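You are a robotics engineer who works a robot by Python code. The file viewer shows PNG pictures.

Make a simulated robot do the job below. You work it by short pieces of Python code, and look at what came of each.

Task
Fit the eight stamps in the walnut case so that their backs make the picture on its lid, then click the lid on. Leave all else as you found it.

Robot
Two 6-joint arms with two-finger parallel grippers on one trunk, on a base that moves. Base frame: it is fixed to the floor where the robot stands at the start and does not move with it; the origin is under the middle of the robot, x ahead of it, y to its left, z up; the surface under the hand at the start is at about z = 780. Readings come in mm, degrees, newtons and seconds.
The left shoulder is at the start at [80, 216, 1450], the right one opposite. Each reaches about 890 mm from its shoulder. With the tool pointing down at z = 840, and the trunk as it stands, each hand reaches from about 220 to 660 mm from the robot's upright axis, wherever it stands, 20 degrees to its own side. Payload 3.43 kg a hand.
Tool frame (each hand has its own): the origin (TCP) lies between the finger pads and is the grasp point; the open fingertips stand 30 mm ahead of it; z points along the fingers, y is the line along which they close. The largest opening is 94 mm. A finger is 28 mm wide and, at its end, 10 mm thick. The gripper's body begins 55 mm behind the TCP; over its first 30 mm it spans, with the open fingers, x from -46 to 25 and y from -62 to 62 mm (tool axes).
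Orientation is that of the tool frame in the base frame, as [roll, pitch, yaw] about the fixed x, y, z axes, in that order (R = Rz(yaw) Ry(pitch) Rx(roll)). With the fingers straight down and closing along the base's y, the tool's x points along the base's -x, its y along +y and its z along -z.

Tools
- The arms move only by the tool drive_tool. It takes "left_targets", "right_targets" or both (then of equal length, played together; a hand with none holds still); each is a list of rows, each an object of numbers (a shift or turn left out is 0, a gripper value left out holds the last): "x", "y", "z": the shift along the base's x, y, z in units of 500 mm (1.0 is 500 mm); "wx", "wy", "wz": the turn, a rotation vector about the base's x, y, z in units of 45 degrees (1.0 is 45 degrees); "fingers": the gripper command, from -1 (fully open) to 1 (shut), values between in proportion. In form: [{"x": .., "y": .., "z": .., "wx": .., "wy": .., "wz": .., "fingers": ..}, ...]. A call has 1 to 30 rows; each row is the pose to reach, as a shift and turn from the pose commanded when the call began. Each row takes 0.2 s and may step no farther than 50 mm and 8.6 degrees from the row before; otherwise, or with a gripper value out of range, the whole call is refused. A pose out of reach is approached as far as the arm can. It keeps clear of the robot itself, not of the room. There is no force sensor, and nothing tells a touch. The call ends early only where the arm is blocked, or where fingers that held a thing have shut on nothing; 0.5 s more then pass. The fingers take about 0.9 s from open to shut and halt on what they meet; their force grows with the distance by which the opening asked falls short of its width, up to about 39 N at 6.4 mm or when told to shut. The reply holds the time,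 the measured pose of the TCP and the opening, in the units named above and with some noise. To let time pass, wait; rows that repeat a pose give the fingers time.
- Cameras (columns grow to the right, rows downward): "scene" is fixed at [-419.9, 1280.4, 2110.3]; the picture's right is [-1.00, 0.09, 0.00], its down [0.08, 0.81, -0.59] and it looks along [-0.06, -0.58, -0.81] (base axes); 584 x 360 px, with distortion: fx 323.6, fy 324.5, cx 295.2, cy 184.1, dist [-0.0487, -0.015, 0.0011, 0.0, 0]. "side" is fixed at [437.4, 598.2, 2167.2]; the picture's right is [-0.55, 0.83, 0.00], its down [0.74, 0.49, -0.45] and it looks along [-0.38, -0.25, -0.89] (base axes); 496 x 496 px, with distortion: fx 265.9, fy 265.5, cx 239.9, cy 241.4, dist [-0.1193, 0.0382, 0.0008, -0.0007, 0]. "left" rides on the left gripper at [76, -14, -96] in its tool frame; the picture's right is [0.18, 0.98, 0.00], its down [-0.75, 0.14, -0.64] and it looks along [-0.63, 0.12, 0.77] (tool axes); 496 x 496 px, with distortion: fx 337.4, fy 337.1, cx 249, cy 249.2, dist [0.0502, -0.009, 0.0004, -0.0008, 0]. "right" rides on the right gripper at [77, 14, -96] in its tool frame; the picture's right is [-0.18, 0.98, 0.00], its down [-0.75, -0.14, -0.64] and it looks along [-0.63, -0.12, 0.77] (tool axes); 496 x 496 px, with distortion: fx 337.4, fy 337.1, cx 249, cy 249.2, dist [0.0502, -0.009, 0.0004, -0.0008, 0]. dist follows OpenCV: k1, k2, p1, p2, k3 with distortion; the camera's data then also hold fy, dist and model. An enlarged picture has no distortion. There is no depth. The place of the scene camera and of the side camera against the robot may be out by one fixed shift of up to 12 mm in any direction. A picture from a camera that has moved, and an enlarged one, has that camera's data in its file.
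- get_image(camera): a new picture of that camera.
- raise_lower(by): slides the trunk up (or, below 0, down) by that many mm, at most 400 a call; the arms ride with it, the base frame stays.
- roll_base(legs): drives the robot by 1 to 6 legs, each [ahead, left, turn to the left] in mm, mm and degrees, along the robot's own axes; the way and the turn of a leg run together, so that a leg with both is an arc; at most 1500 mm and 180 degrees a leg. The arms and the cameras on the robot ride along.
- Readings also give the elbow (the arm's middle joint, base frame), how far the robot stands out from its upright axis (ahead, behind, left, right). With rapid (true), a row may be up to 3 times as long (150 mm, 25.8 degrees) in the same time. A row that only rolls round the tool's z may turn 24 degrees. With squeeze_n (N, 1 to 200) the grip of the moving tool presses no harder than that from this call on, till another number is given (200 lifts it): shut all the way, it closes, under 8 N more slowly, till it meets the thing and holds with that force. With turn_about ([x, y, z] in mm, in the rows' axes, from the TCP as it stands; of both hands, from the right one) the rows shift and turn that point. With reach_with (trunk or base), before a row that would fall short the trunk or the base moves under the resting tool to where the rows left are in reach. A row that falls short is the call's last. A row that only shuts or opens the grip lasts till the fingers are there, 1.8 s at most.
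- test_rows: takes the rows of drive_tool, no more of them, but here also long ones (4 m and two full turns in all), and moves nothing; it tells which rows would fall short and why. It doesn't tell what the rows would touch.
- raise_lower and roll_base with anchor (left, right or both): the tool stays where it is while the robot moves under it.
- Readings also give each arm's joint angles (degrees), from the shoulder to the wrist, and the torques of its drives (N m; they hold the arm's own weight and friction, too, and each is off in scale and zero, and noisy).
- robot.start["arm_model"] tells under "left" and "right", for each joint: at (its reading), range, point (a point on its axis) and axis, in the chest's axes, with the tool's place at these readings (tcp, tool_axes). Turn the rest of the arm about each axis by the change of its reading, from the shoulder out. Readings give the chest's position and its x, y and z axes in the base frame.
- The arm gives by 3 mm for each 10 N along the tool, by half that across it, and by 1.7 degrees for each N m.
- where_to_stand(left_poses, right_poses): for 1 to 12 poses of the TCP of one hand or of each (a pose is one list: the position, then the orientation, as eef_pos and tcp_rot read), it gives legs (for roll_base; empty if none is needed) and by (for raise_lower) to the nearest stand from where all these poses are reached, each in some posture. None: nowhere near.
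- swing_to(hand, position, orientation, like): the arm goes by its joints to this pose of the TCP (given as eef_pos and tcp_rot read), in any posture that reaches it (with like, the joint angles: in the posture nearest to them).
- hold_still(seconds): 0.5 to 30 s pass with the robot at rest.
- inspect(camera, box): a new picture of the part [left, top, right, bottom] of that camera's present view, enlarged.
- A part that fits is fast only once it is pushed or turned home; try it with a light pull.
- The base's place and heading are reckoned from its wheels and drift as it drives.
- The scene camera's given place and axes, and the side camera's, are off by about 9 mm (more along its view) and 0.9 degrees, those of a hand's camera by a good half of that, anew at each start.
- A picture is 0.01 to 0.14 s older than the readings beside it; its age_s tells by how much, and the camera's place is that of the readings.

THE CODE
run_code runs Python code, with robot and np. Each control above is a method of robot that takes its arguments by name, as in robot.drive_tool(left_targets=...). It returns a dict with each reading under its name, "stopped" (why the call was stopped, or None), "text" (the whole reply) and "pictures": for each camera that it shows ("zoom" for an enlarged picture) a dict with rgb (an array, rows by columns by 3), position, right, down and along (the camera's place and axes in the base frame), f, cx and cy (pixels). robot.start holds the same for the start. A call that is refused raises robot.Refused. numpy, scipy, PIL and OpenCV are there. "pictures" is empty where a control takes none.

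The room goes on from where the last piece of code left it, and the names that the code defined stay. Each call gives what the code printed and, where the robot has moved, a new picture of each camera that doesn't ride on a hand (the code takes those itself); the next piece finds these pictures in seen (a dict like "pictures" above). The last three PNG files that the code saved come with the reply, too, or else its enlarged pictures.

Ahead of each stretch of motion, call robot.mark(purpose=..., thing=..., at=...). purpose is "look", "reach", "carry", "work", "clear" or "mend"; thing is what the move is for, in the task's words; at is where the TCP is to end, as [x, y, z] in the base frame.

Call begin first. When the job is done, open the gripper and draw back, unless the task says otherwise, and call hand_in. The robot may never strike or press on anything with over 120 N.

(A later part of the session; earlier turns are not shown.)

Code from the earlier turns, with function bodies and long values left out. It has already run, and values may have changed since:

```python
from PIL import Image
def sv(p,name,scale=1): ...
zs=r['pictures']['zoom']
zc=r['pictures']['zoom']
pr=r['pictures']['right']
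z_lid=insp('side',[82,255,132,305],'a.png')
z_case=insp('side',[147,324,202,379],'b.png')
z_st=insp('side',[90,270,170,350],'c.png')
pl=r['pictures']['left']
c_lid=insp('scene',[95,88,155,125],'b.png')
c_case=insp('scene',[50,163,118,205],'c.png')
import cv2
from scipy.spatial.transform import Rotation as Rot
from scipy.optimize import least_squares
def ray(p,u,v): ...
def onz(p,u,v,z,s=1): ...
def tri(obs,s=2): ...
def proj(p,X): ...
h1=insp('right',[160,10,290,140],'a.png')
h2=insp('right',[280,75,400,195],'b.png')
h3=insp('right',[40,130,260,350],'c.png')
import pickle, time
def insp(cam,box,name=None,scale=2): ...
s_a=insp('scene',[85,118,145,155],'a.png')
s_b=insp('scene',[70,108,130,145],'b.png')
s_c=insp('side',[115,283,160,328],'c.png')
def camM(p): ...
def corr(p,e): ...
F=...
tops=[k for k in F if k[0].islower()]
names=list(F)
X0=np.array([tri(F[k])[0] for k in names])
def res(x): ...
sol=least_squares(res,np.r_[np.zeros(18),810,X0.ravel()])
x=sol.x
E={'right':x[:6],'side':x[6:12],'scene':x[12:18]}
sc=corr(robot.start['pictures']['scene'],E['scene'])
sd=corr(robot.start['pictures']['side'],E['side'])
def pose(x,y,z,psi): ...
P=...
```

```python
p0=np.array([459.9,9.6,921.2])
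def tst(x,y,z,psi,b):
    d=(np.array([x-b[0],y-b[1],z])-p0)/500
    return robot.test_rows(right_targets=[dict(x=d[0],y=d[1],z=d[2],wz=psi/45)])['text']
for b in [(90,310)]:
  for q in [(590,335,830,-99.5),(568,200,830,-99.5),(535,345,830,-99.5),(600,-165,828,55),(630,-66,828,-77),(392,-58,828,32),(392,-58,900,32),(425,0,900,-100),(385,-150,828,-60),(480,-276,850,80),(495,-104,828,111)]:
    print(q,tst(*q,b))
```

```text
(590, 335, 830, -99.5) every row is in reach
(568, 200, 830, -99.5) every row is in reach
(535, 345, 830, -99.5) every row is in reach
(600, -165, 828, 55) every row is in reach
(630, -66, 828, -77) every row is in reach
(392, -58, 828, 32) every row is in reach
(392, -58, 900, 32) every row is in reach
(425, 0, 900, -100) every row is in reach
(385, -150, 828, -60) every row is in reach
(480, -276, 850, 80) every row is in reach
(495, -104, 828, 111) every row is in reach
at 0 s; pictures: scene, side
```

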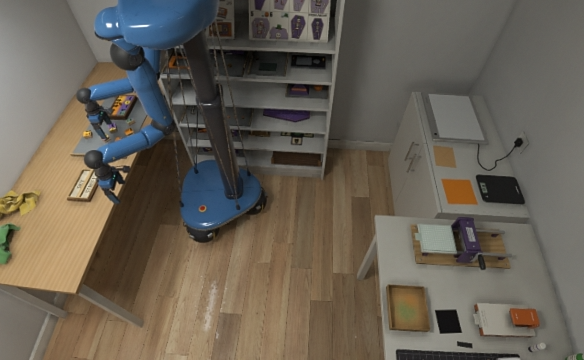

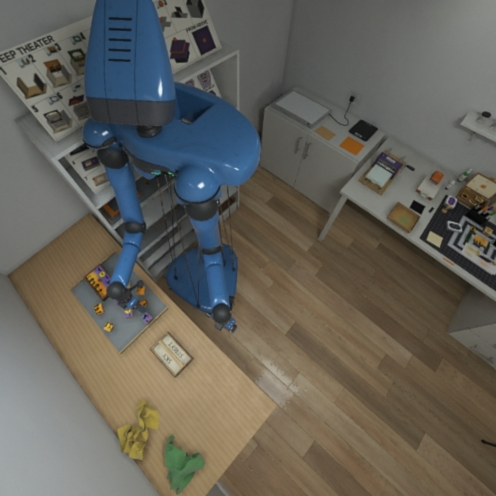

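```python
FM=1400.
STATE={'r':robot.start}
MOS={}
def mosaic(key,x0=0,x1=496,y0=0,y1=372,step=124):
    W,H=2060,1540; cx,cy=1030.,1030.
    acc=np.zeros((H,W,3),np.float32); wt=np.zeros((H,W),np.float32); p=None
    for ty in range(y0,y1,step):
        for tx in range(x0,x1,step):
            bx=min(max(tx-4,0),496-step-8); by=min(max(ty-4,0),496-step-8)
            p=robot.inspect(camera='right',box=[bx,by,bx+step+8,by+step+8])['pictures']['zoom']
            s=FM/p['f']; A=np.array([[s,0,cx-s*p['cx']],[0,s,cy-s*p['cy']]])
            h,w=p['rgb'].shape[:2]
            wx=np.minimum(np.arange(w),np.arange(w)[::-1]).clip(0,25)/25.; ww=(np.outer(wx,wx)**2).astype(np.float32)
            wi=cv2.warpAffine(ww,A,(W,H),flags=cv2.INTER_LINEAR)
            acc+=cv2.warpAffine(p['rgb'].astype(np.float32),A,(W,H),flags=cv2.INTER_CUBIC,borderMode=cv2.BORDER_REPLICATE)*wi[...,None]; wt+=wi
    r=STATE['r']
    m=dict(rgb=(acc/np.maximum(wt,1e-9)[...,None]).clip(0,255).astype(np.uint8),f=FM,cx=cx,cy=cy,cam='right',
           position=p['position'],right=p['right'],down=p['down'],along=p['along'],tcp=np.array(r['right_eef_pos']),rot=np.array(r['right_tcp_rot']),grip=r['right_grip_width'],joints=np.array(r['right_joint angles']),key=key)
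    MOS[key]=m
    return m
t=time.time(); m0=mosaic('start'); print(time.time()-t); sv(m0,'a.png',0.5)
Rt=Rot.from_euler('xyz',m0['rot'],degrees=True).as_matrix()
print(Rt.T@(m0['position']-m0['tcp'])); print((Rt.T@camM(m0)).round(4).tolist())
```

```text
10.203826665878296
[ 75.3  15.4 -96.5]
[[-0.1826, -0.7528, -0.6325], [0.9832, -0.1395, -0.1178], [0.0004, -0.6433, 0.7656]]
at 0 s; pictures: a.png
```

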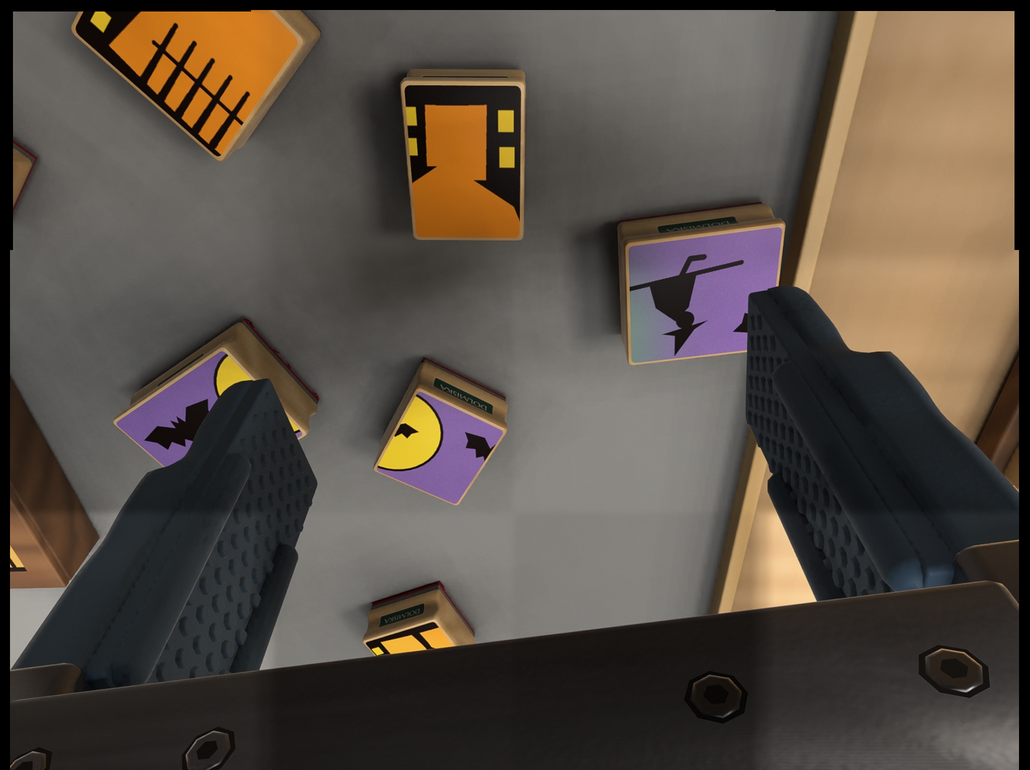

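```python
robot.mark(purpose='reach',thing='walnut case and stamps',at=[550,320,921])
r=robot.roll_base(legs=[[90,310,0]]); STATE['r']=r; print(r['text'])
m1=mosaic('case0'); sv(m1,'a.png',0.5)
Rt=Rot.from_euler('xyz',m1['rot'],degrees=True).as_matrix()
print(m1['position'],Rt.T@(m1['position']-m1['tcp'])); print((Rt.T@camM(m1)).round(4).tolist())
```

```text
time: 2.0
left_eef_pos: [379.5, 743.2, 932.4]
left_tcp_rot: [-179.8, -0.1, -179.8]
left_grip_width: 94.0
left_joint angles: [44.8, -8.7, 0.0, 114.8, 0.0, -106.2, -44.8]
left_joint torques: [-0.51, 5.91, -0.74, 6.05, -0.05, -0.02, -0.1]
left_elbow: [155.9, 518.9, 1087.0]
right_eef_pos: [549.9, 327.7, 920.6]
right_tcp_rot: [-179.8, -0.1, -179.8]
right_grip_width: 93.9
right_joint angles: [-30.6, 13.8, 0.0, 86.2, 0.0, -100.1, 30.6]
right_joint torques: [0.46, 12.02, -1.48, 7.41, 0.06, 0.0, -0.13]
right_elbow: [274.5, 164.1, 1105.7]
trunk travel left (down, up): [-782.0, 58.0]
robot x, y, heading: [92.8, 310.2, 0.5]
stands out: [514.0, 381.0, 490.0, 362.0]
chest position: [90.7, 318.6, 1451.0]
chest axes: [[1.0, 0.003, -0.001], [-0.003, 1.0, -0.0033], [0.001, 0.0033, 1.0]]
[ 474.2  342.2 1017.8] [ 75.82  14.43 -97.12]
[[-0.1836, -0.7532, -0.6316], [0.983, -0.141, -0.1176], [-0.0004, -0.6425, 0.7663]]
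at 2 s; pictures: scene, side, a.png
```

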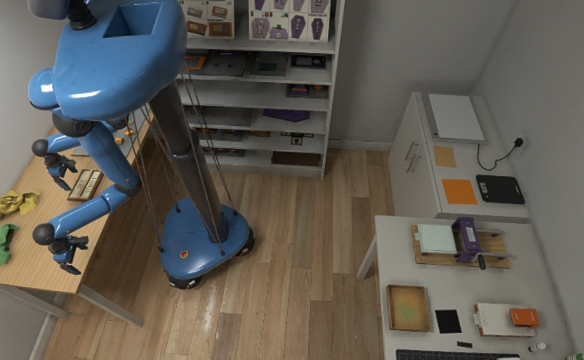

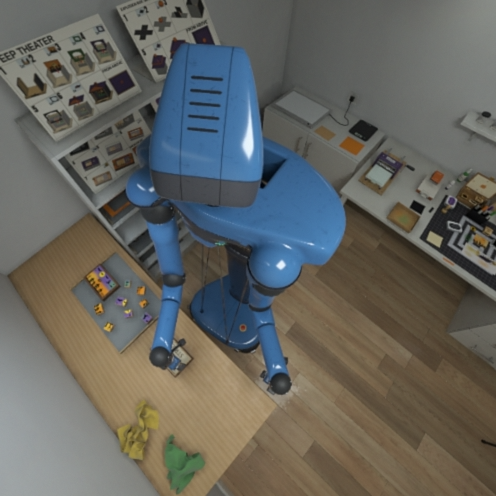

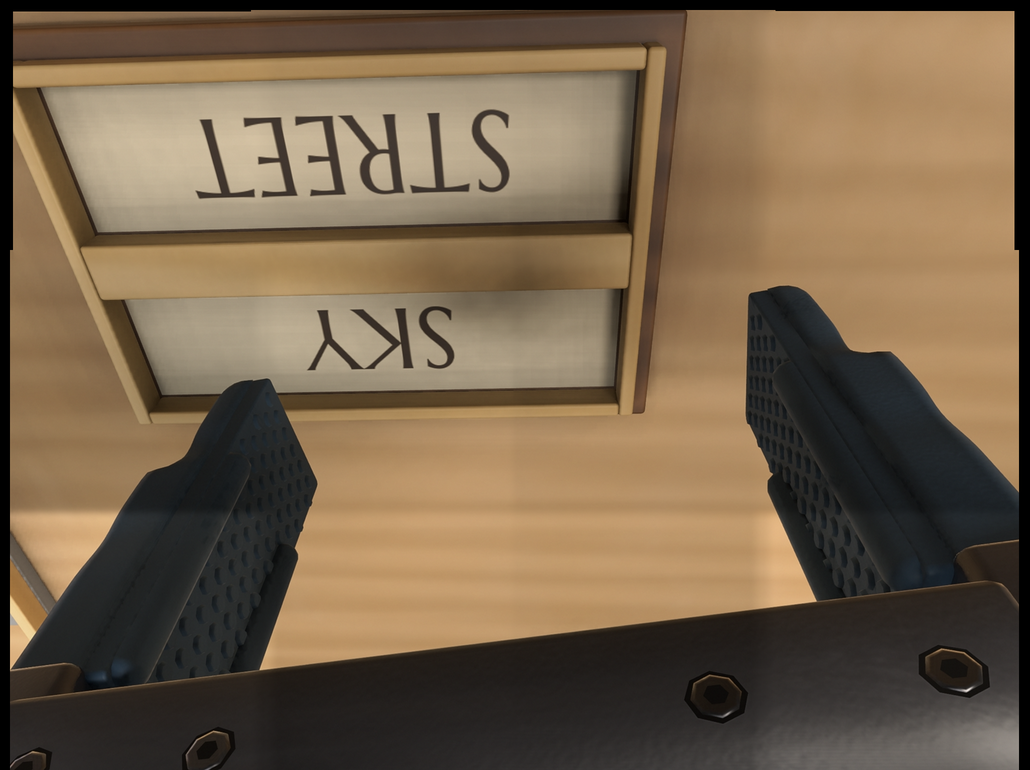

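```python
sA=insp('side',[90,272,160,342]); sL=insp('side',[80,255,135,310])
def topdown(p,x0,x1,y0,y1,z,res):
    # picture up = +x, picture right = -y
    xs=np.arange(x1,x0,-res); ys=np.arange(y1,y0,-res)
    Y,X=np.meshgrid(ys,xs); P=np.stack([X.ravel(),Y.ravel(),np.full(X.size,z)],1)
    uv=proj(p,P).astype(np.float32).reshape(X.shape+(2,))
    return cv2.remap(p['rgb'],uv[...,0],uv[...,1],cv2.INTER_CUBIC)
Image.fromarray(topdown(corr(sA,E['side']),340,680,-230,110,813.7,1/3)).save('a.png')
Image.fromarray(topdown(corr(sL,E['side']),360,600,-400,-160,821,1/4)).save('b.png')
Image.fromarray(topdown(corr(m1,E['right']),450,640,160,400,804,1/5)).save('c.png')
```

```text
at 2 s; pictures: a.png, b.png, c.png
```

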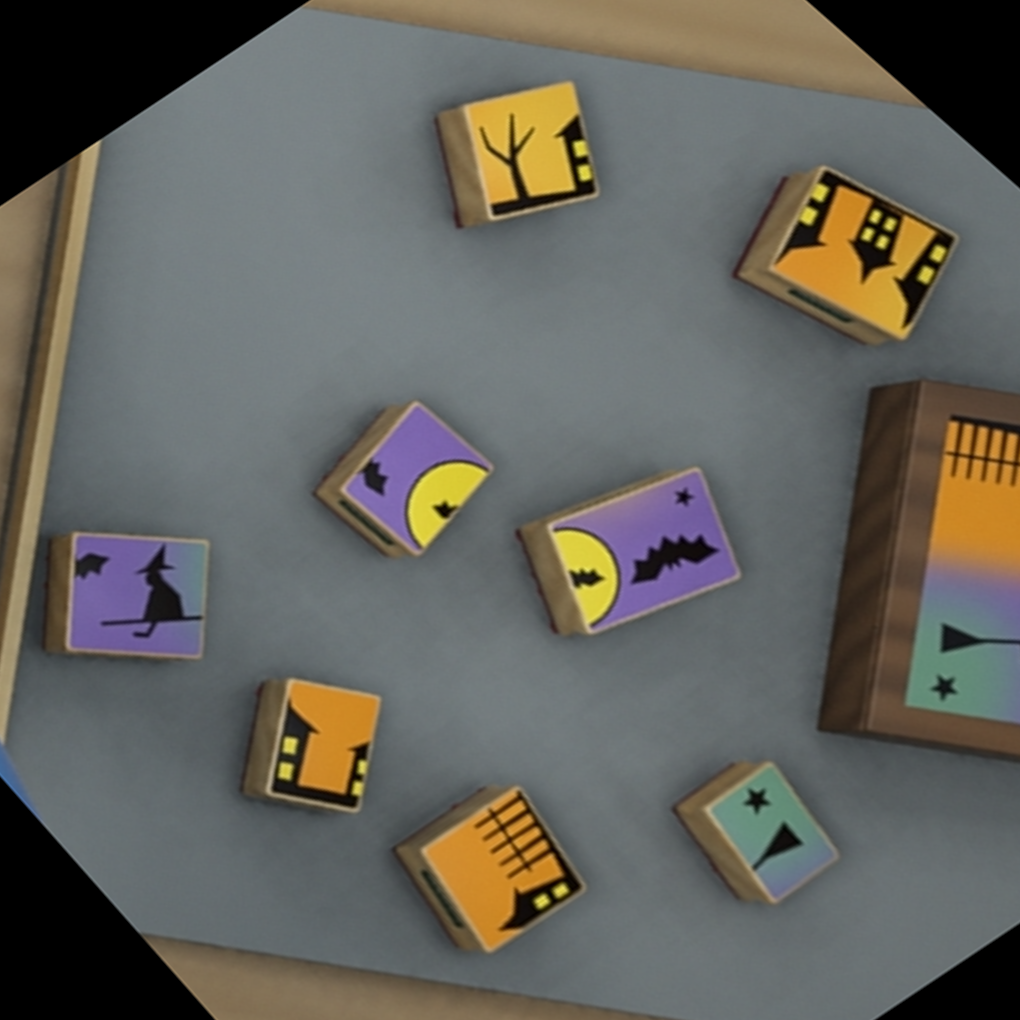

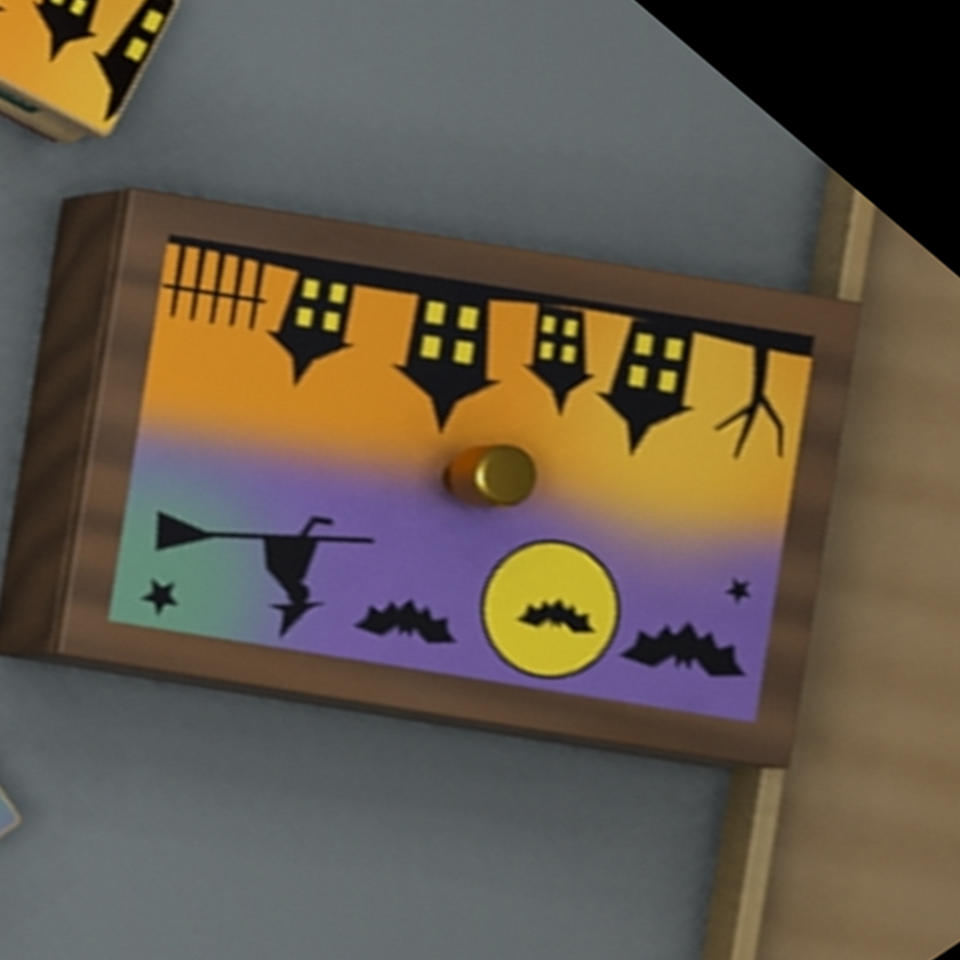

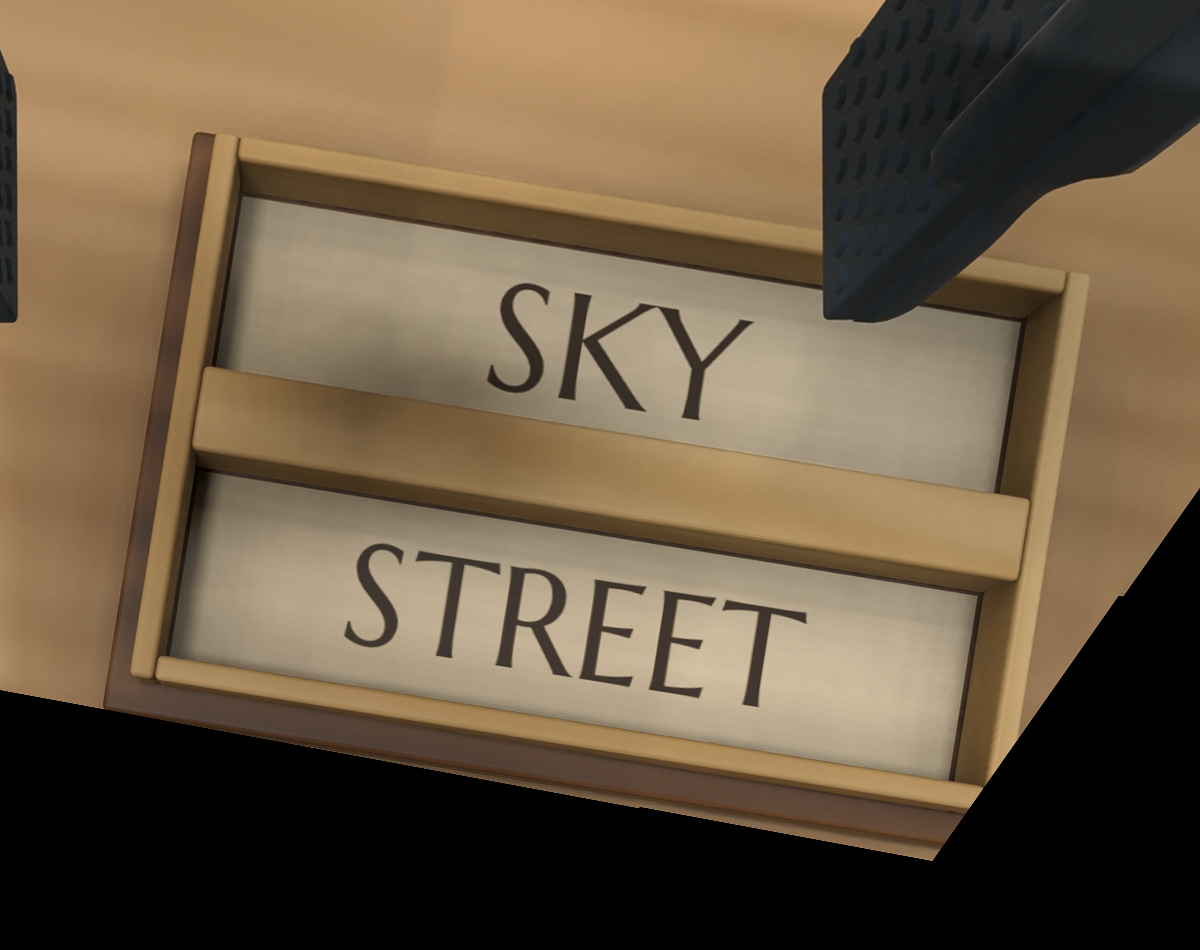

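```python
ST={'S1':dict(x=496.4,y=-104.9,th=200.9,w=53.7),'S2':dict(x=520.3,y=-28.9,th=139.8,w=34.2),'S3':dict(x=481.8,y=64.3,th=-3.1,w=46.2),'S4':dict(x=402.8,y=-147.3,th=35,w=26.7),
    'T1':dict(x=629.7,y=-67.6,th=13.2,w=36.6),'T2':dict(x=595.9,y=-178,th=152.2,w=50.9),'T3':dict(x=431.6,y=2.0,th=-10.1,w=31.5),'T4':dict(x=390.1,y=-57.8,th=123.6,w=39.8)}
CMD=dict(p=np.array([551.0,327.5,921.3]),psi=0.2,w=94.)
from scipy.interpolate import PchipInterpolator
def chaikin(P,n=3,rad=35):
    P=[np.array(p,float) for p in P]
    out=[P[0]]
    for a,b,c in zip(P,P[1:],P[2:]):
        la,lc=np.linalg.norm(a-b),np.linalg.norm(c-b)
        p0=b+(a-b)*min(rad/la,.5); p2=b+(c-b)*min(rad/lc,.5)
        for t in np.linspace(0,1,9): out.append((1-t)**2*p0+2*t*(1-t)*b+t*t*p2)
    out.append(P[-1]); return np.array(out)
def plan(wps,psi=None,w=None,vmax=42,rot_span=(0,1),w_span=(0,1),acc=14,rad=35):
    psi=CMD['psi'] if psi is None else psi
    C=chaikin([CMD['p']]+list(wps),rad=rad); s=np.r_[0,np.cumsum(np.linalg.norm(np.diff(C,axis=0),axis=1)+1e-6)]; L=s[-1]
    u=np.linspace(0,1,1201); P=np.stack([np.interp(u*L,s,C[:,i]) for i in range(3)],1)
    A=(psi-CMD['psi'])*np.clip((u-rot_span[0])/(rot_span[1]-rot_span[0]),0,1)
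    ds=np.maximum(np.linalg.norm(np.diff(P,axis=0),axis=1),np.abs(np.diff(A))*vmax/8.3)+1e-9
    S=np.r_[0,np.cumsum(ds)]; Sm=(S[1:]+S[:-1])/2
    v=np.minimum(vmax,np.minimum(np.sqrt(2*acc*Sm),np.sqrt(2*acc*(S[-1]-Sm))))
    T=np.r_[0,np.cumsum(ds/v)]; n=max(1,int(np.ceil(T[-1])))
    uu=np.interp(np.arange(1,n+1)/n*T[-1],T,u); rows=[]
    for q in uu:
        p=np.array([np.interp(q,u,P[:,i]) for i in range(3)]); d=(p-CMD['p'])/500
        row=dict(x=float(d[0]),y=float(d[1]),z=float(d[2]),wz=float(np.interp(q,u,A)/45))
        if w is not None:
            ww=CMD['w']+(w-CMD['w'])*np.clip((q-w_span[0])/(w_span[1]-w_span[0]),0,1); row['fingers']=float(np.clip(1-ww/47,-1,1))
        rows.append(row)
    return rows,psi
HIST=[]
def show(r):
    print('t',r['time'],'stopped',r['stopped'],'tcp',r['right_eef_pos'],'rot',r['right_tcp_rot'],'grip',r['right_grip_width'],'| cmd',CMD['p'],round(CMD['psi'],2))
    print('   joints',r['right_joint angles'],'torq',r['right_joint torques'],'chest',r['chest position'])
def send(rows,p,psi,w=None,**kw):
    r=robot.drive_tool(right_targets=rows,**kw); STATE['r']=r
    CMD['p']=np.array(p,float); CMD['psi']=psi
    if w is not None: CMD['w']=w
    HIST.append((dict(CMD),{k:v for k,v in r.items() if k!='pictures'})); show(r)
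    if r['stopped']: print(r['text'])
    return r
def go(wps,psi=None,w=None,**kw):
    rows,psi=plan(wps,psi,w,**kw); print(len(rows),'rows')
    return send(rows,wps[-1],psi,w)
robot.mark(purpose='reach',thing='stamp with the big bat (sky 1)',at=[496,-105,833])
r=go([[512,10,912]],psi=-50,w=62)
m2=mosaic('way1'); sv(m2,'a.png',0.5)
def rel(m):
    Rt=Rot.from_euler('xyz',m['rot'],degrees=True).as_matrix()
    print(m['position'],Rt.T@(m['position']-m['tcp']),Rot.from_matrix(Rt.T@camM(m)).as_rotvec(degrees=True))
for m in (m0,m1,m2): rel(m)
print(r['pictures'].keys())
```

```text
11 rows
t 4.9 stopped None tcp [511.8, 9.4, 910.7] rot [-179.9, -0.1, 130.3] grip 62.1 | cmd [512.  10. 912.] -50
   joints [15.0, -0.3, 0.0, 101.9, 0.0, -101.8, 34.9] torq [-0.06, 7.96, -1.21, 7.34, 0.02, 0.05, -0.1] chest [89.7, 313.3, 1451.3]
[ 384.6   25.  1017.7] [ 75.3  15.4 -96.5] [-29.04 -34.97  95.93]
[ 474.2  342.2 1017.8] [ 75.82  14.43 -97.12] [-29.03 -34.91  96.02]
[ 474.    76.3 1006.7] [ 75.64  14.27 -95.89] [-28.95 -34.89  96.13]
dict_keys([])
at 5 s; pictures: scene, side, a.png
```

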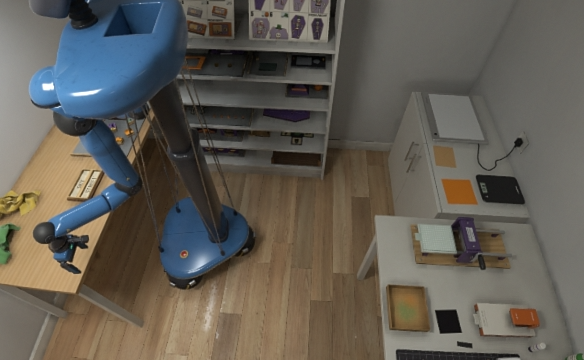

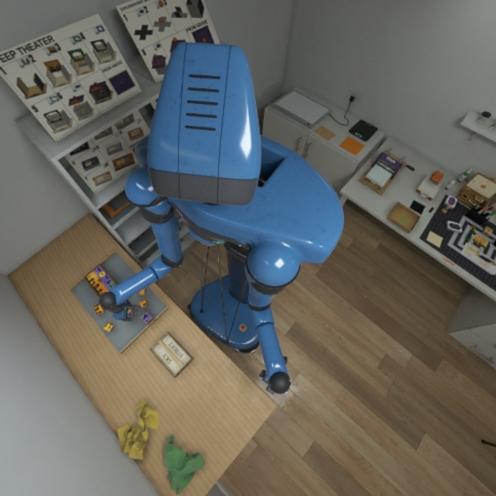

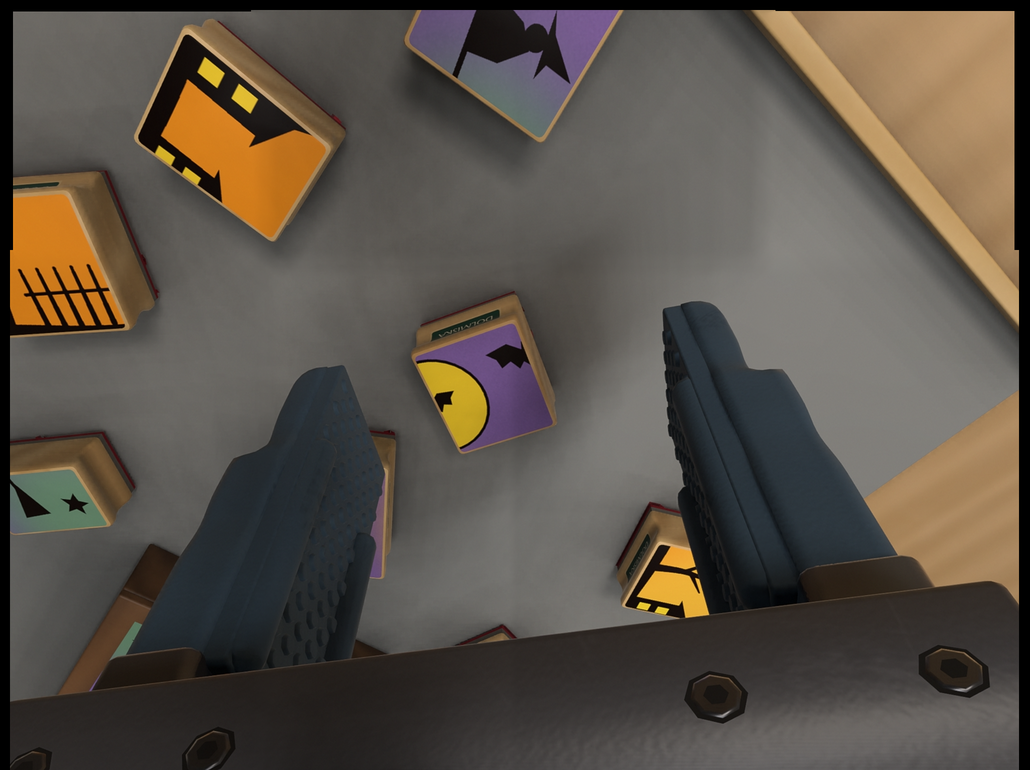

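```python
r=go([[497,-100,890],[496.4,-104.9,866]],psi=-69.4,w=56)
m3=mosaic('S1h'); sv(m3,'a.png',0.5); rel(m3)
```

```text
7 rows
t 6.7 stopped None tcp [495.0, -107.8, 865.3] rot [180.0, -0.1, 110.7] grip 56.0 | cmd [ 496.4 -104.9  866. ] -69.4
   joints [32.5, 4.6, 0.0, 88.1, 0.0, -92.8, 37.1] torq [-0.35, 9.82, -1.16, 7.37, -0.02, -0.04, -0.06] chest [89.6, 313.3, 1451.3]
[481.6 -30.8 961. ] [ 76.93  14.68 -95.57] [-29.01 -34.96  96.11]
at 7 s; pictures: scene, side, a.png
```

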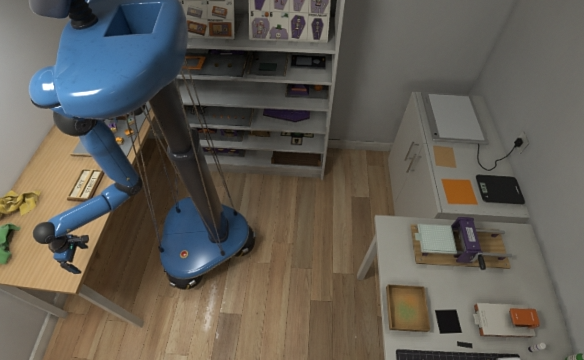

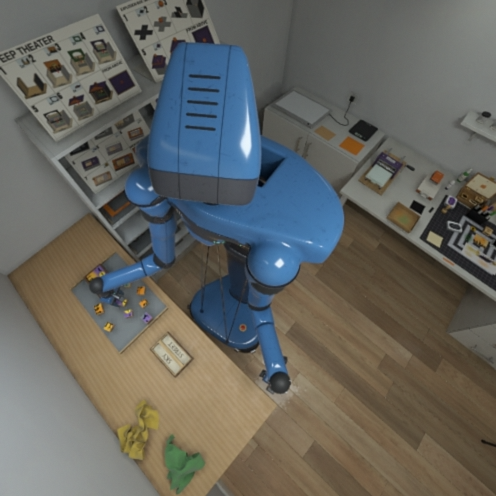

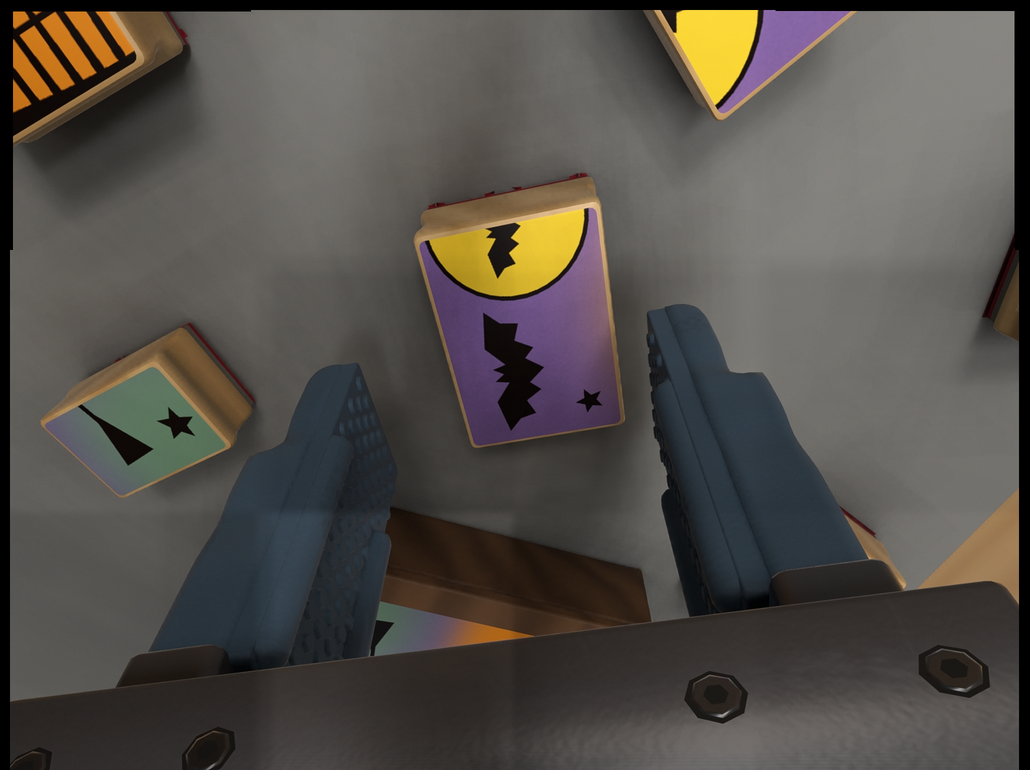

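```python
def crop(m,u,v,h=60,s=4,gam=0.6,grid=20):
    u,v=int(u),int(v); im=m['rgb'][v-h:v+h,u-h:u+h].astype(np.float32)/255
    im=(im**gam*255).astype(np.uint8); im=cv2.resize(im,None,fx=s,fy=s,interpolation=cv2.INTER_CUBIC)
    for g in range((u-h)//grid*grid+grid,u+h,grid):
        X=int((g-(u-h)+.5)*s); cv2.line(im,(X,0),(X,8),(255,0,0),1); cv2.putText(im,str(g),(X-14,20),0,.38,(255,0,0),1)
    for g in range((v-h)//grid*grid+grid,v+h,grid):
        Y=int((g-(v-h)+.5)*s); cv2.line(im,(0,Y),(8,Y),(255,0,0),1); cv2.putText(im,str(g),(10,Y+4),0,.38,(255,0,0),1)
    return im
cs=[(m0,538,770),(m2,688,744),(m3,716,738),(m0,1500,600),(m2,1326,630),(m3,1294,634)]
ims=[crop(*c,h=40,s=5) for c in cs]
Image.fromarray(np.vstack([np.hstack(ims[:3]),np.hstack(ims[3:])])).save('a.png')
Image.fromarray(np.hstack([crop(m0,560,900,200,1.5,grid=50),crop(m0,1560,760,200,1.5,grid=50)])).save('b.png')
```

```text
at 7 s; pictures: a.png, b.png
```

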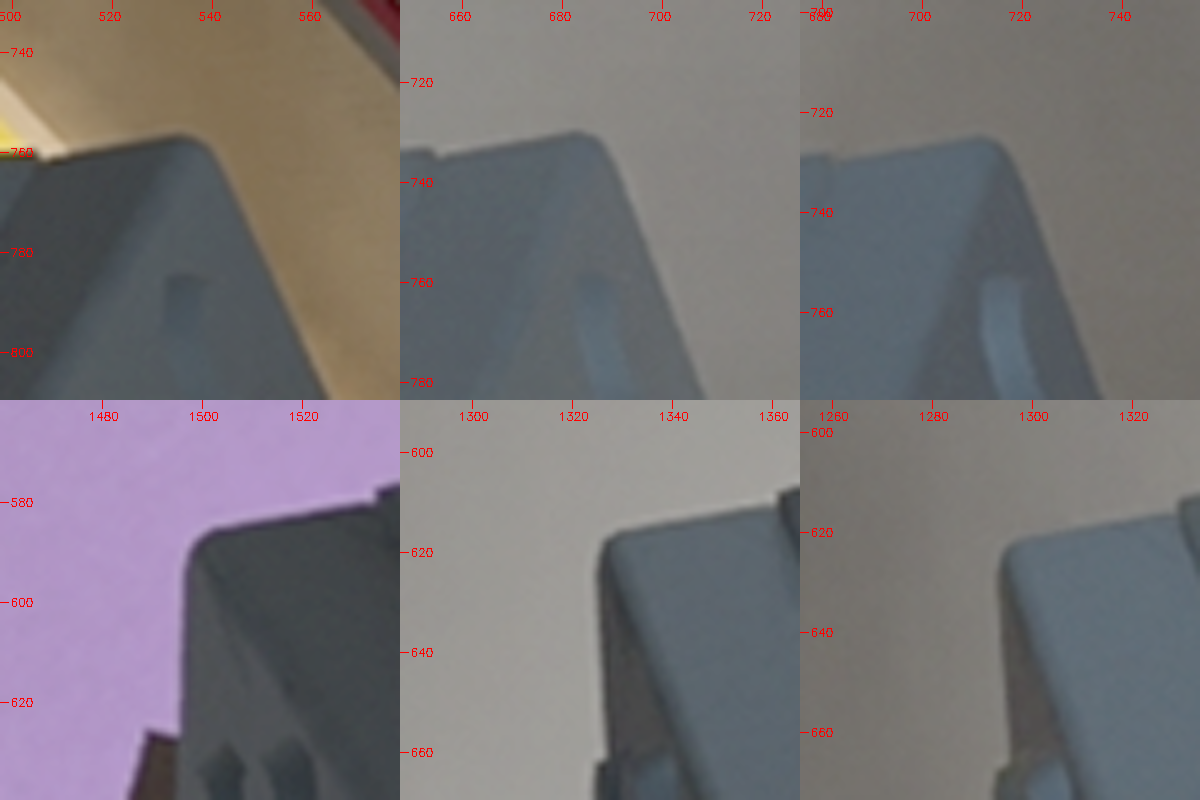

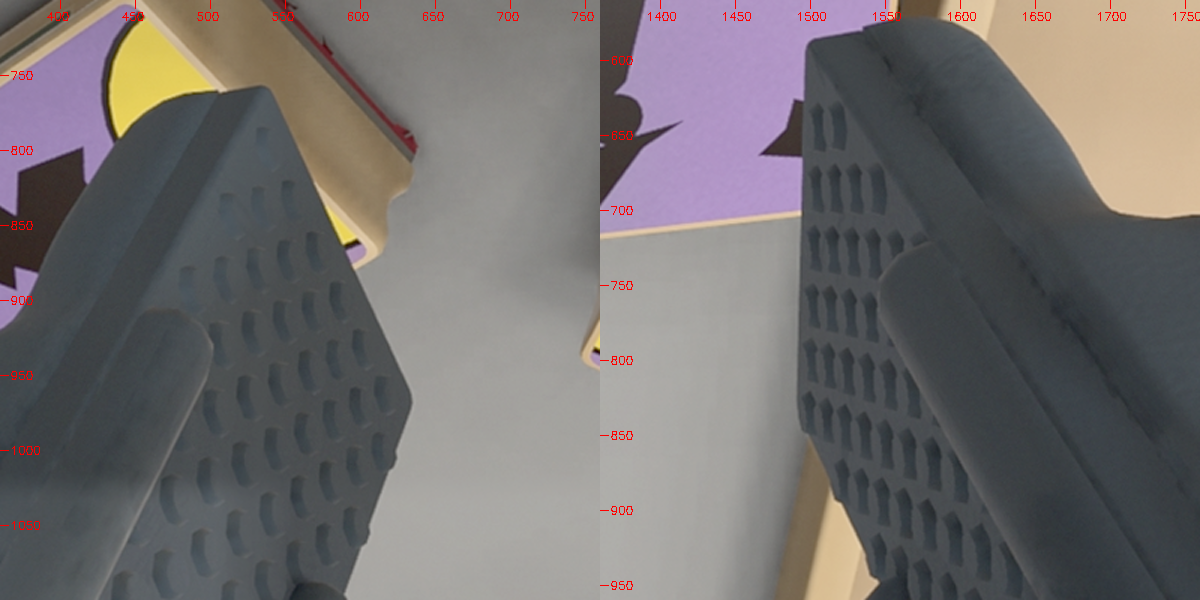

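```python
from scipy.ndimage import gaussian_filter1d, map_coordinates
def frame(o):
    t=np.radians(o['th']); up=np.array([np.cos(t),np.sin(t),0]); rt=np.array([np.sin(t),-np.cos(t),0])
    R=np.stack([rt,up,[0,0,1]],1)
    if 'tilt' in o: R=R@Rot.from_rotvec(np.radians([o['tilt'][0],o['tilt'][1],0])).as_matrix()
    return R,np.array([o['x'],o['y'],o['z']])
def W(o,L):
    R,c=frame(o); L=np.atleast_2d(np.array(L,float))
    if L.shape[1]==2: L=np.c_[L,np.zeros(len(L))]
    return L@R.T+c
def rect(p,o,ha,hb,res=10,dz=0,ca=0,cb=0):
    a=ca+(np.arange(int(2*ha*res)+1)/res-ha); b=cb-(np.arange(int(2*hb*res)+1)/res-hb)
    A,B=np.meshgrid(a,b); uv=proj(p,W(o,np.stack([A.ravel(),B.ravel(),np.full(A.size,dz)],1))).astype(np.float32).reshape(A.shape+(2,))
    return cv2.remap(p['rgb'],uv[...,0],uv[...,1],cv2.INTER_LINEAR)
def back(p,uv,o,dz=0):
    R,c=frame(o); M=np.array([p['right'],p['down'],p['along']]).T
    uv=np.atleast_2d(uv); d=np.c_[(uv[:,0]-p['cx'])/p['f'],(uv[:,1]-p['cy'])/p['f'],np.ones(len(uv))]@M.T@R
    q=(np.array(p['position'])-c)@R
    return q+d*((dz-q[2])/d[:,2])[:,None]
for k in ST: ST[k]['z']=813.7; ST[k]['pw']=ST[k]['w']-2.0
PD=[37.5]
sAc=corr(sA,E['side'])
TPL={k:rect(sAc,o,o['w']/2-1,18.5,4) for k,o in ST.items()}
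def feat(im):
    f=im.astype(np.float32); return cv2.GaussianBlur(f,(0,0),1.2)
def coarse(p,k,o,m=8,angs=(-3,-2,-1,0,1,2,3)):
    T=feat(TPL[k]); best=None
    ha,hb=(T.shape[1]-1)/8,(T.shape[0]-1)/8
    for a in angs:
        q=dict(o,th=o['th']+a); I=feat(rect(p,q,ha+m,hb+m,4))
        R=cv2.matchTemplate(I,T,cv2.TM_CCOEFF_NORMED); _,v,_,l=cv2.minMaxLoc(R)
        if best is None or v>best[0]:
            c=W(q,[l[0]/4-m,-(l[1]/4-m)])[0]; best=(v,dict(q,x=c[0],y=c[1],z=c[2]))
    return best
def iswood(c):
    r,g,b=c[...,0],c[...,1],c[...,2]; r=np.maximum(r,1)
    return (r>70)&(g/r>.68)&(g/r<.88)&(b/r>.36)&(b/r<.68)&(g>b*1.2)
def stamp_edges(p,o,rng=1.0,step=2.0):
    out=[]; t=np.arange(-rng-.5,rng+.501,.04)
    for side,(n,h,l) in enumerate([((1,0),o['pw']/2,PD[0]/2),((-1,0),o['pw']/2,PD[0]/2),((0,1),PD[0]/2,o['pw']/2),((0,-1),PD[0]/2,o['pw']/2)]):
        n=np.array(n,float); e=np.array([-n[1],n[0]]); pts=[]
        for s in np.arange(-l+2.5,l-2.4,step):
            L=(n[None,None]*(h+t)[:,None,None]+e[None,None]*(s+np.linspace(-.5,.5,7))[None,:,None]).reshape(-1,2)
            uv=proj(p,W(o,L)).astype(np.float32).reshape(len(t),7,2)
            if uv.min()<32 or uv[...,0].max()>2025 or uv[...,1].max()>1530: continue
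            c=cv2.remap(p['rgb'],uv[...,0],uv[...,1],cv2.INTER_LINEAR).astype(float).mean(1)
            g=np.linalg.norm(gaussian_filter1d(c,2,axis=0,order=1),axis=1); wd=iswood(c)
            ok=np.zeros(len(t),bool); ok[10:-10]=wd[18:-2]&~wd[2:-18]
            ok[1:-1]&=(g[1:-1]>=g[2:])&(g[1:-1]>=g[:-2])
            if not ok.any(): continue
            cand=np.where(ok&(g>max(2.0,.4*g[ok].max())))[0]
            if not len(cand): continue
            i=cand[0]; d=.5*(g[i-1]-g[i+1])/(g[i-1]-2*g[i]+g[i+1]-1e-9)
            pts.append((s,t[i]+d*.04))
        if len(pts)<4: continue
        pts=np.array(pts); best=None
        for i in range(len(pts)):
            for j in range(i+2,len(pts)):
                sl=(pts[j,1]-pts[i,1])/(pts[j,0]-pts[i,0])
                if abs(sl)>.05: continue
                inl=np.abs(pts[:,1]-pts[i,1]-sl*(pts[:,0]-pts[i,0]))<.07
                if best is None or inl.sum()>best.sum(): best=inl
        if best is None or best.sum()<4: continue
        for s,tt in pts[best]: out.append((side,*proj(p,W(o,n*(h+tt)+e*s))[0]))
    return np.array(out).reshape(-1,3)
def edge_res(p,o,ed,pw=None,pd=None):
    pw=o['pw'] if pw is None else pw; pd=PD[0] if pd is None else pd
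    L=back(p,ed[:,1:],o); s=ed[:,0]
    return np.where(s==0,L[:,0]-pw/2,np.where(s==1,-L[:,0]-pw/2,np.where(s==2,L[:,1]-pd/2,-L[:,1]-pd/2)))
def vis(p,o,ed,ha=30,hb=24,res=6):
    im=rect(p,o,ha,hb,res).copy()
    if len(ed):
        for a,b,_ in back(p,ed[:,1:],o): cv2.circle(im,(int(round((a+ha)*res)),int(round((hb-b)*res))),2,(0,255,255),-1)
    return im
def sheet(ims,name,n=3):
    ims=list(ims)
    while len(ims)%n: ims.append(np.zeros_like(ims[0]))
    Image.fromarray(np.vstack([np.hstack(ims[i:i+n]) for i in range(0,len(ims),n)])).save(name)
OBS={}
def observe(mk,ks,name='b.png',docoarse=True):
    ims=[]
    for k in ks:
        p=corr(MOS[mk],E['right']); v,o=coarse(p,k,ST[k]) if docoarse else (1,ST[k])
        if v<.7: o=ST[k]
        ed=stamp_edges(p,o,1.2 if v>=.7 else 2.0); OBS[(mk,k)]=ed; ims.append(vis(p,o,ed))
        rr=edge_res(p,o,ed) if len(ed) else np.zeros(0)
        print(mk,k,'ncc %.2f'%v,'d',np.array([o['x']-ST[k]['x'],o['y']-ST[k]['y'],o['th']-ST[k]['th']]),[(int((ed[:,0]==s).sum()),round(float(rr[ed[:,0]==s].mean()),2)) if (ed[:,0]==s).any() else None for s in range(4)])
    return ims
ims=observe('start',['T3','S3','S2','T4','S1'])+observe('way1',['T3','S2','S3','T4','S4'])+observe('S1h',['S1','S4','S2','T4'])
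sheet(ims,'b.png',4)
```

```text
start T3 ncc 0.94 d [ 0.32 -1.07  0.  ] [(17, -0.11), (16, 0.21), (13, 0.06), (13, 0.01)]
start S3 ncc 0.79 d [-0.04 -1.    1.  ] [(17, -0.26), (8, -0.07), (17, -0.09), (20, 0.24)]
start S2 ncc 0.98 d [ 0.06 -0.7   0.  ] [(17, 0.54), (16, -0.07), (14, -0.38), None]
start T4 ncc 0.48 d [0. 0. 0.] [(17, 1.14), None, None, (17, 1.29)]
start S1 ncc 0.37 d [0. 0. 0.] [(7, 0.04), None, (24, -0.51), None]
way1 T3 ncc 0.97 d [0.26 1.48 0.  ] [(17, -0.16), (16, 0.06), (13, -0.12), (13, -0.05)]
way1 S2 ncc 0.96 d [-0.5   1.73  0.  ] [(17, 0.34), (16, -0.05), (14, -0.42), (14, 0.4)]
way1 S3 ncc 0.18 d [0. 0. 0.] [(17, -1.33), None, (14, -0.71), None]
way1 T4 ncc 0.51 d [0. 0. 0.] [None, None, (4, 0.98), (14, -1.25)]
way1 S4 ncc 0.49 d [0. 0. 0.] [None, None, None, None]
S1h S1 ncc 0.93 d [-0.86  1.55  0.  ] [(15, 0.3), (17, 0.19), (24, -0.35), (24, 0.2)]
S1h S4 ncc 0.97 d [0.57 2.23 0.  ] [(17, 0.55), (17, 0.14), (10, -0.55), (10, 0.04)]
S1h S2 ncc 0.33 d [0. 0. 0.] [None, (8, 0.16), None, (10, -1.21)]
S1h T4 ncc 0.05 d [0. 0. 0.] [None, None, None, (12, -0.41)]
at 7 s; pictures: b.png
```

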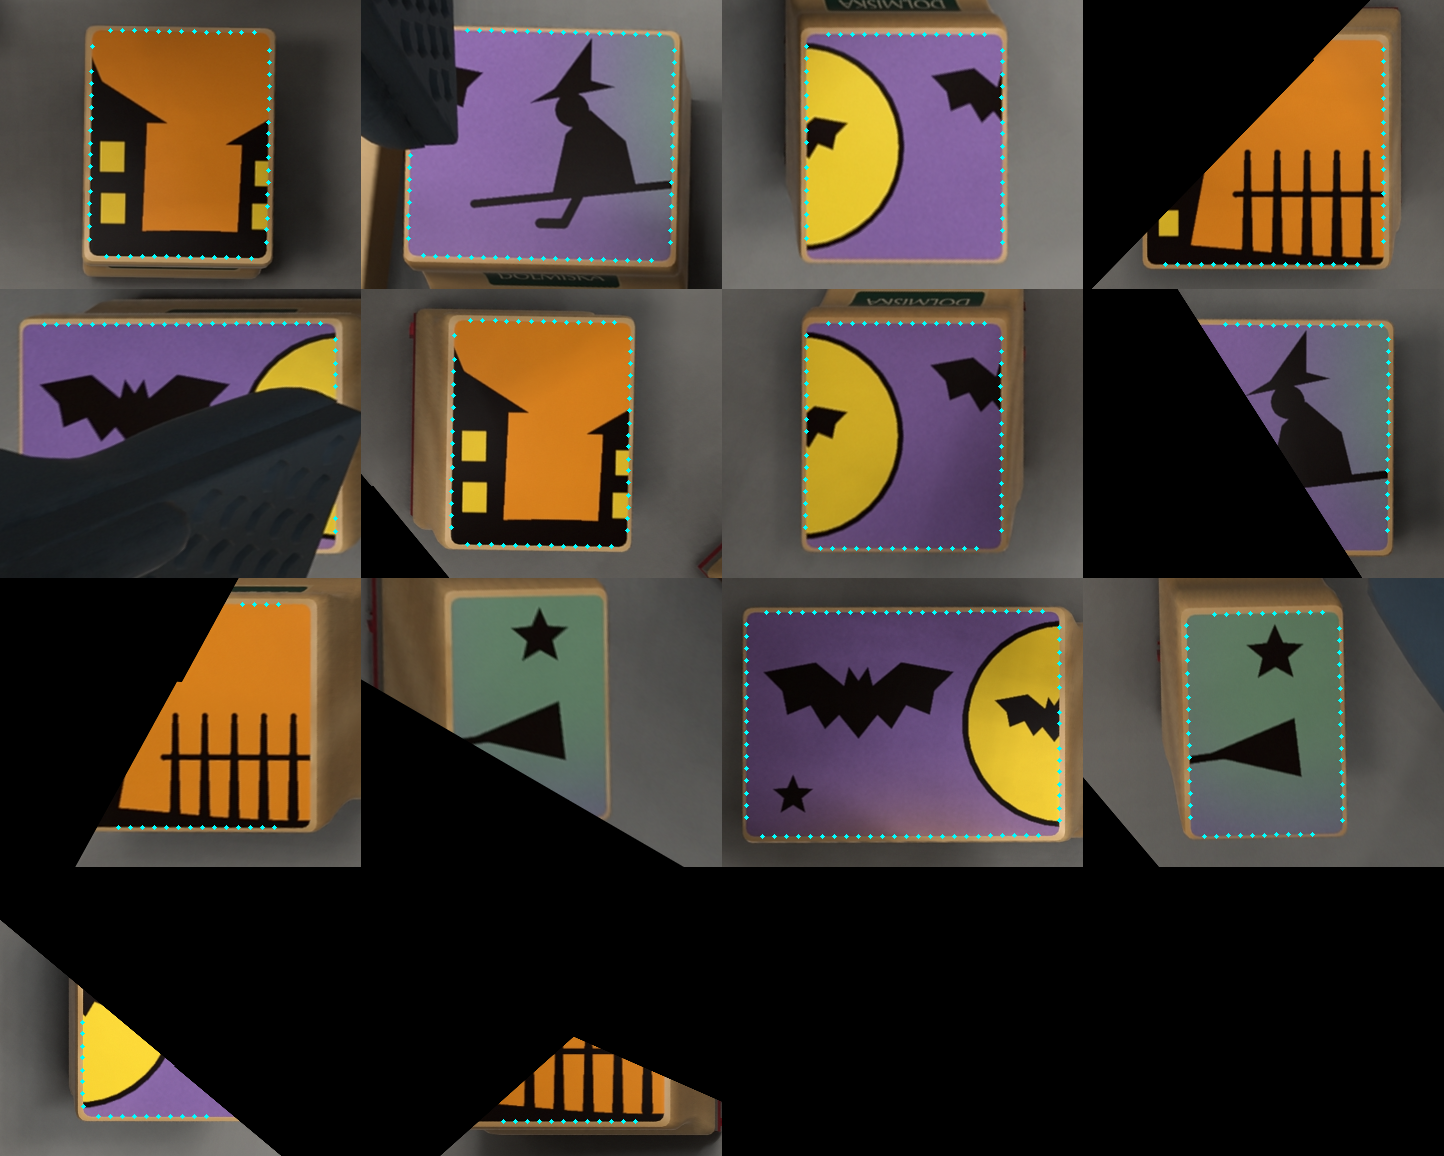

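```python
PREP=np.array([76.5,14.3,-96.1]); az,tl=np.radians(10.6),np.radians(40.0)
RREP=np.array([[-np.sin(az),np.cos(az),0],[-np.cos(az)*np.cos(tl),-np.sin(az)*np.cos(tl),-np.sin(tl)],[-np.cos(az)*np.sin(tl),-np.sin(az)*np.sin(tl),np.cos(tl)]]).T
print(Rot.from_matrix(RREP).as_rotvec(degrees=True))
TOOLCAM=dict(position=PREP,right=RREP[:,0],down=RREP[:,1],along=RREP[:,2],f=FM,cx=1030.,cy=1030.)
def toolpose(m):
    R=camM(m)@RREP.T; return R,np.array(m['position'])-R@PREP
def jig(m,d):
    # small pose change of the tool about its TCP, base axes
    R,t=toolpose(m); D=Rot.from_rotvec(np.radians(d[3:6])).as_matrix(); q=dict(m)
    q['position']=t+d[:3]+D@(np.array(m['position'])-t); q['right'],q['down'],q['along']=(D@camM(m)).T
    return q
FING=[(94,-1,1,538.4,755.5),(94,1,1,1497,586.3),(94,-1,-1,636.5,966),(94,1,-1,1491,838),(62.05,-1,1,687.5,728.6),(62.05,1,1,1324.6,616.7),(56,-1,1,714.5,723.8),(56,1,1,1293.3,622)]
def BA1(obs):
    mks=sorted({a for a,b in obs}); sk=sorted({b for a,b in obs})
    x0=np.r_[E['right'],13,0,813.7,PD[0],0,np.zeros(6*len(mks)),np.array([[ST[k]['x'],ST[k]['y'],ST[k]['th'],ST[k]['pw']] for k in sk]).ravel()]
    def un(x):
        return x[:6],x[6],x[7],x[8],x[9],x[10],dict(zip(mks,x[11:11+6*len(mks)].reshape(-1,6))),{k:dict(x=v[0],y=v[1],th=v[2],pw=v[3],z=x[8]) for k,v in zip(sk,x[11+6*len(mks):].reshape(-1,4))}
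    def res(x,verbose=False):
        e,a,dl,z,pd,df,D,S=un(x); r=[e[:3]/3,e[3:]/.35,[dl/.7,df/.002]]
        tc=corr(dict(TOOLCAM,f=FM*(1+df)),e)
        fr=np.array([(proj(tc,[a*n,s*(w/2+dl),30])[0]-[u,v])/(.7 if n>0 else 2) for w,s,n,u,v in FING]); r.append(fr.ravel())
        if verbose: print(fr.T)
        C={}
        for k in mks:
            sg=np.array([3,3,.5,.1,.1,.5]) if k=='start' else np.array([.4,.4,.4,.08,.08,.08])
            r.append(D[k]/sg); C[k]=corr(jig(dict(MOS[k],f=FM*(1+df)),D[k]),e)
        for (mk,k),ed in obs.items():
            rr=edge_res(C[mk],S[k],ed,pd=pd); r.append(rr/.12)
            if verbose: print(mk,k,'rms %.3f'%np.sqrt(np.mean(rr**2)))
        return np.concatenate(r)
    s=least_squares(res,x0,loss='soft_l1',f_scale=2,x_scale='jac'); res(s.x,True)
    sd=np.sqrt(np.diag(np.linalg.pinv(s.jac.T@s.jac)))
    print(s.x[:10],s.x[10]); print(sd[:10],sd[10])
    return un(s.x)
out=BA1({k:v for k,v in OBS.items() if len(v)})
for k,v in out[6].items(): print(k,v)
for k,v in out[7].items(): print(k,{a:round(b,2) for a,b in v.items()})
print('cam in tool',corr(TOOLCAM,out[0])['position'])
for m in (m2,m3): R,t=toolpose(m); print(t,Rot.from_matrix(R).as_euler('xyz',degrees=True),m['tcp'],m['rot'])
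```

```text
[-29.02 -34.95  96.02]
[[-0.52 -0.56  0.18 -0.16 -0.78  0.72  1.59 -0.16]
 [-0.54  0.05  1.21 -0.96  0.43 -0.23  0.08  0.22]]
start T3 rms 0.020
start S3 rms 0.012
start S2 rms 0.027
start T4 rms 0.006
start S1 rms 0.013
way1 T3 rms 0.017
way1 S2 rms 0.023
way1 S3 rms 0.013
way1 T4 rms 0.012
S1h S1 rms 0.011
S1h S4 rms 0.007
S1h S2 rms 0.011
S1h T4 rms 0.009
[  1.21   3.5    0.63   0.23  -0.22   0.01  13.92   0.89 811.41  37.98] 0.0006646829809561389
[0.2  0.22 0.54 0.07 0.07 0.04 0.12 0.13 1.02 0.18] 0.0014148974988389606
S1h [ 0.28 -0.01  0.05 -0.01  0.01 -0.04]
start [-0.43 -0.04 -0.4   0.09  0.09 -0.09]
way1 [-0.27  0.01  0.19 -0.03 -0.01  0.02]
S1 {'x': np.float64(498.64), 'y': np.float64(-104.82), 'th': np.float64(200.94), 'pw': np.float64(53.03), 'z': np.float64(811.41)}
S2 {'x': np.float64(522.7), 'y': np.float64(-28.54), 'th': np.float64(139.73), 'pw': np.float64(32.98), 'z': np.float64(811.41)}
S3 {'x': np.float64(483.12), 'y': np.float64(65.36), 'th': np.float64(-3.34), 'pw': np.float64(44.02), 'z': np.float64(811.41)}
S4 {'x': np.float64(404.12), 'y': np.float64(-148.13), 'th': np.float64(36.18), 'pw': np.float64(25.9), 'z': np.float64(811.41)}
T3 {'x': np.float64(432.99), 'y': np.float64(2.68), 'th': np.float64(-11.06), 'pw': np.float64(29.92), 'z': np.float64(811.41)}
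T4 {'x': np.float64(357.68), 'y': np.float64(-80.18), 'th': np.float64(123.45), 'pw': np.float64(121.14), 'z': np.float64(811.41)}
cam in tool [ 73.24  14.92 -97.87]
[512.19   8.81 910.37] [-179.94   -0.18  130.21] [511.8   9.4 910.7] [-179.9   -0.1  130.3]
[ 495.13 -107.26  864.76] [179.98  -0.1  110.62] [ 495.  -107.8  865.3] [180.   -0.1 110.7]
at 7 s; pictures: none, as the robot has not moved
```

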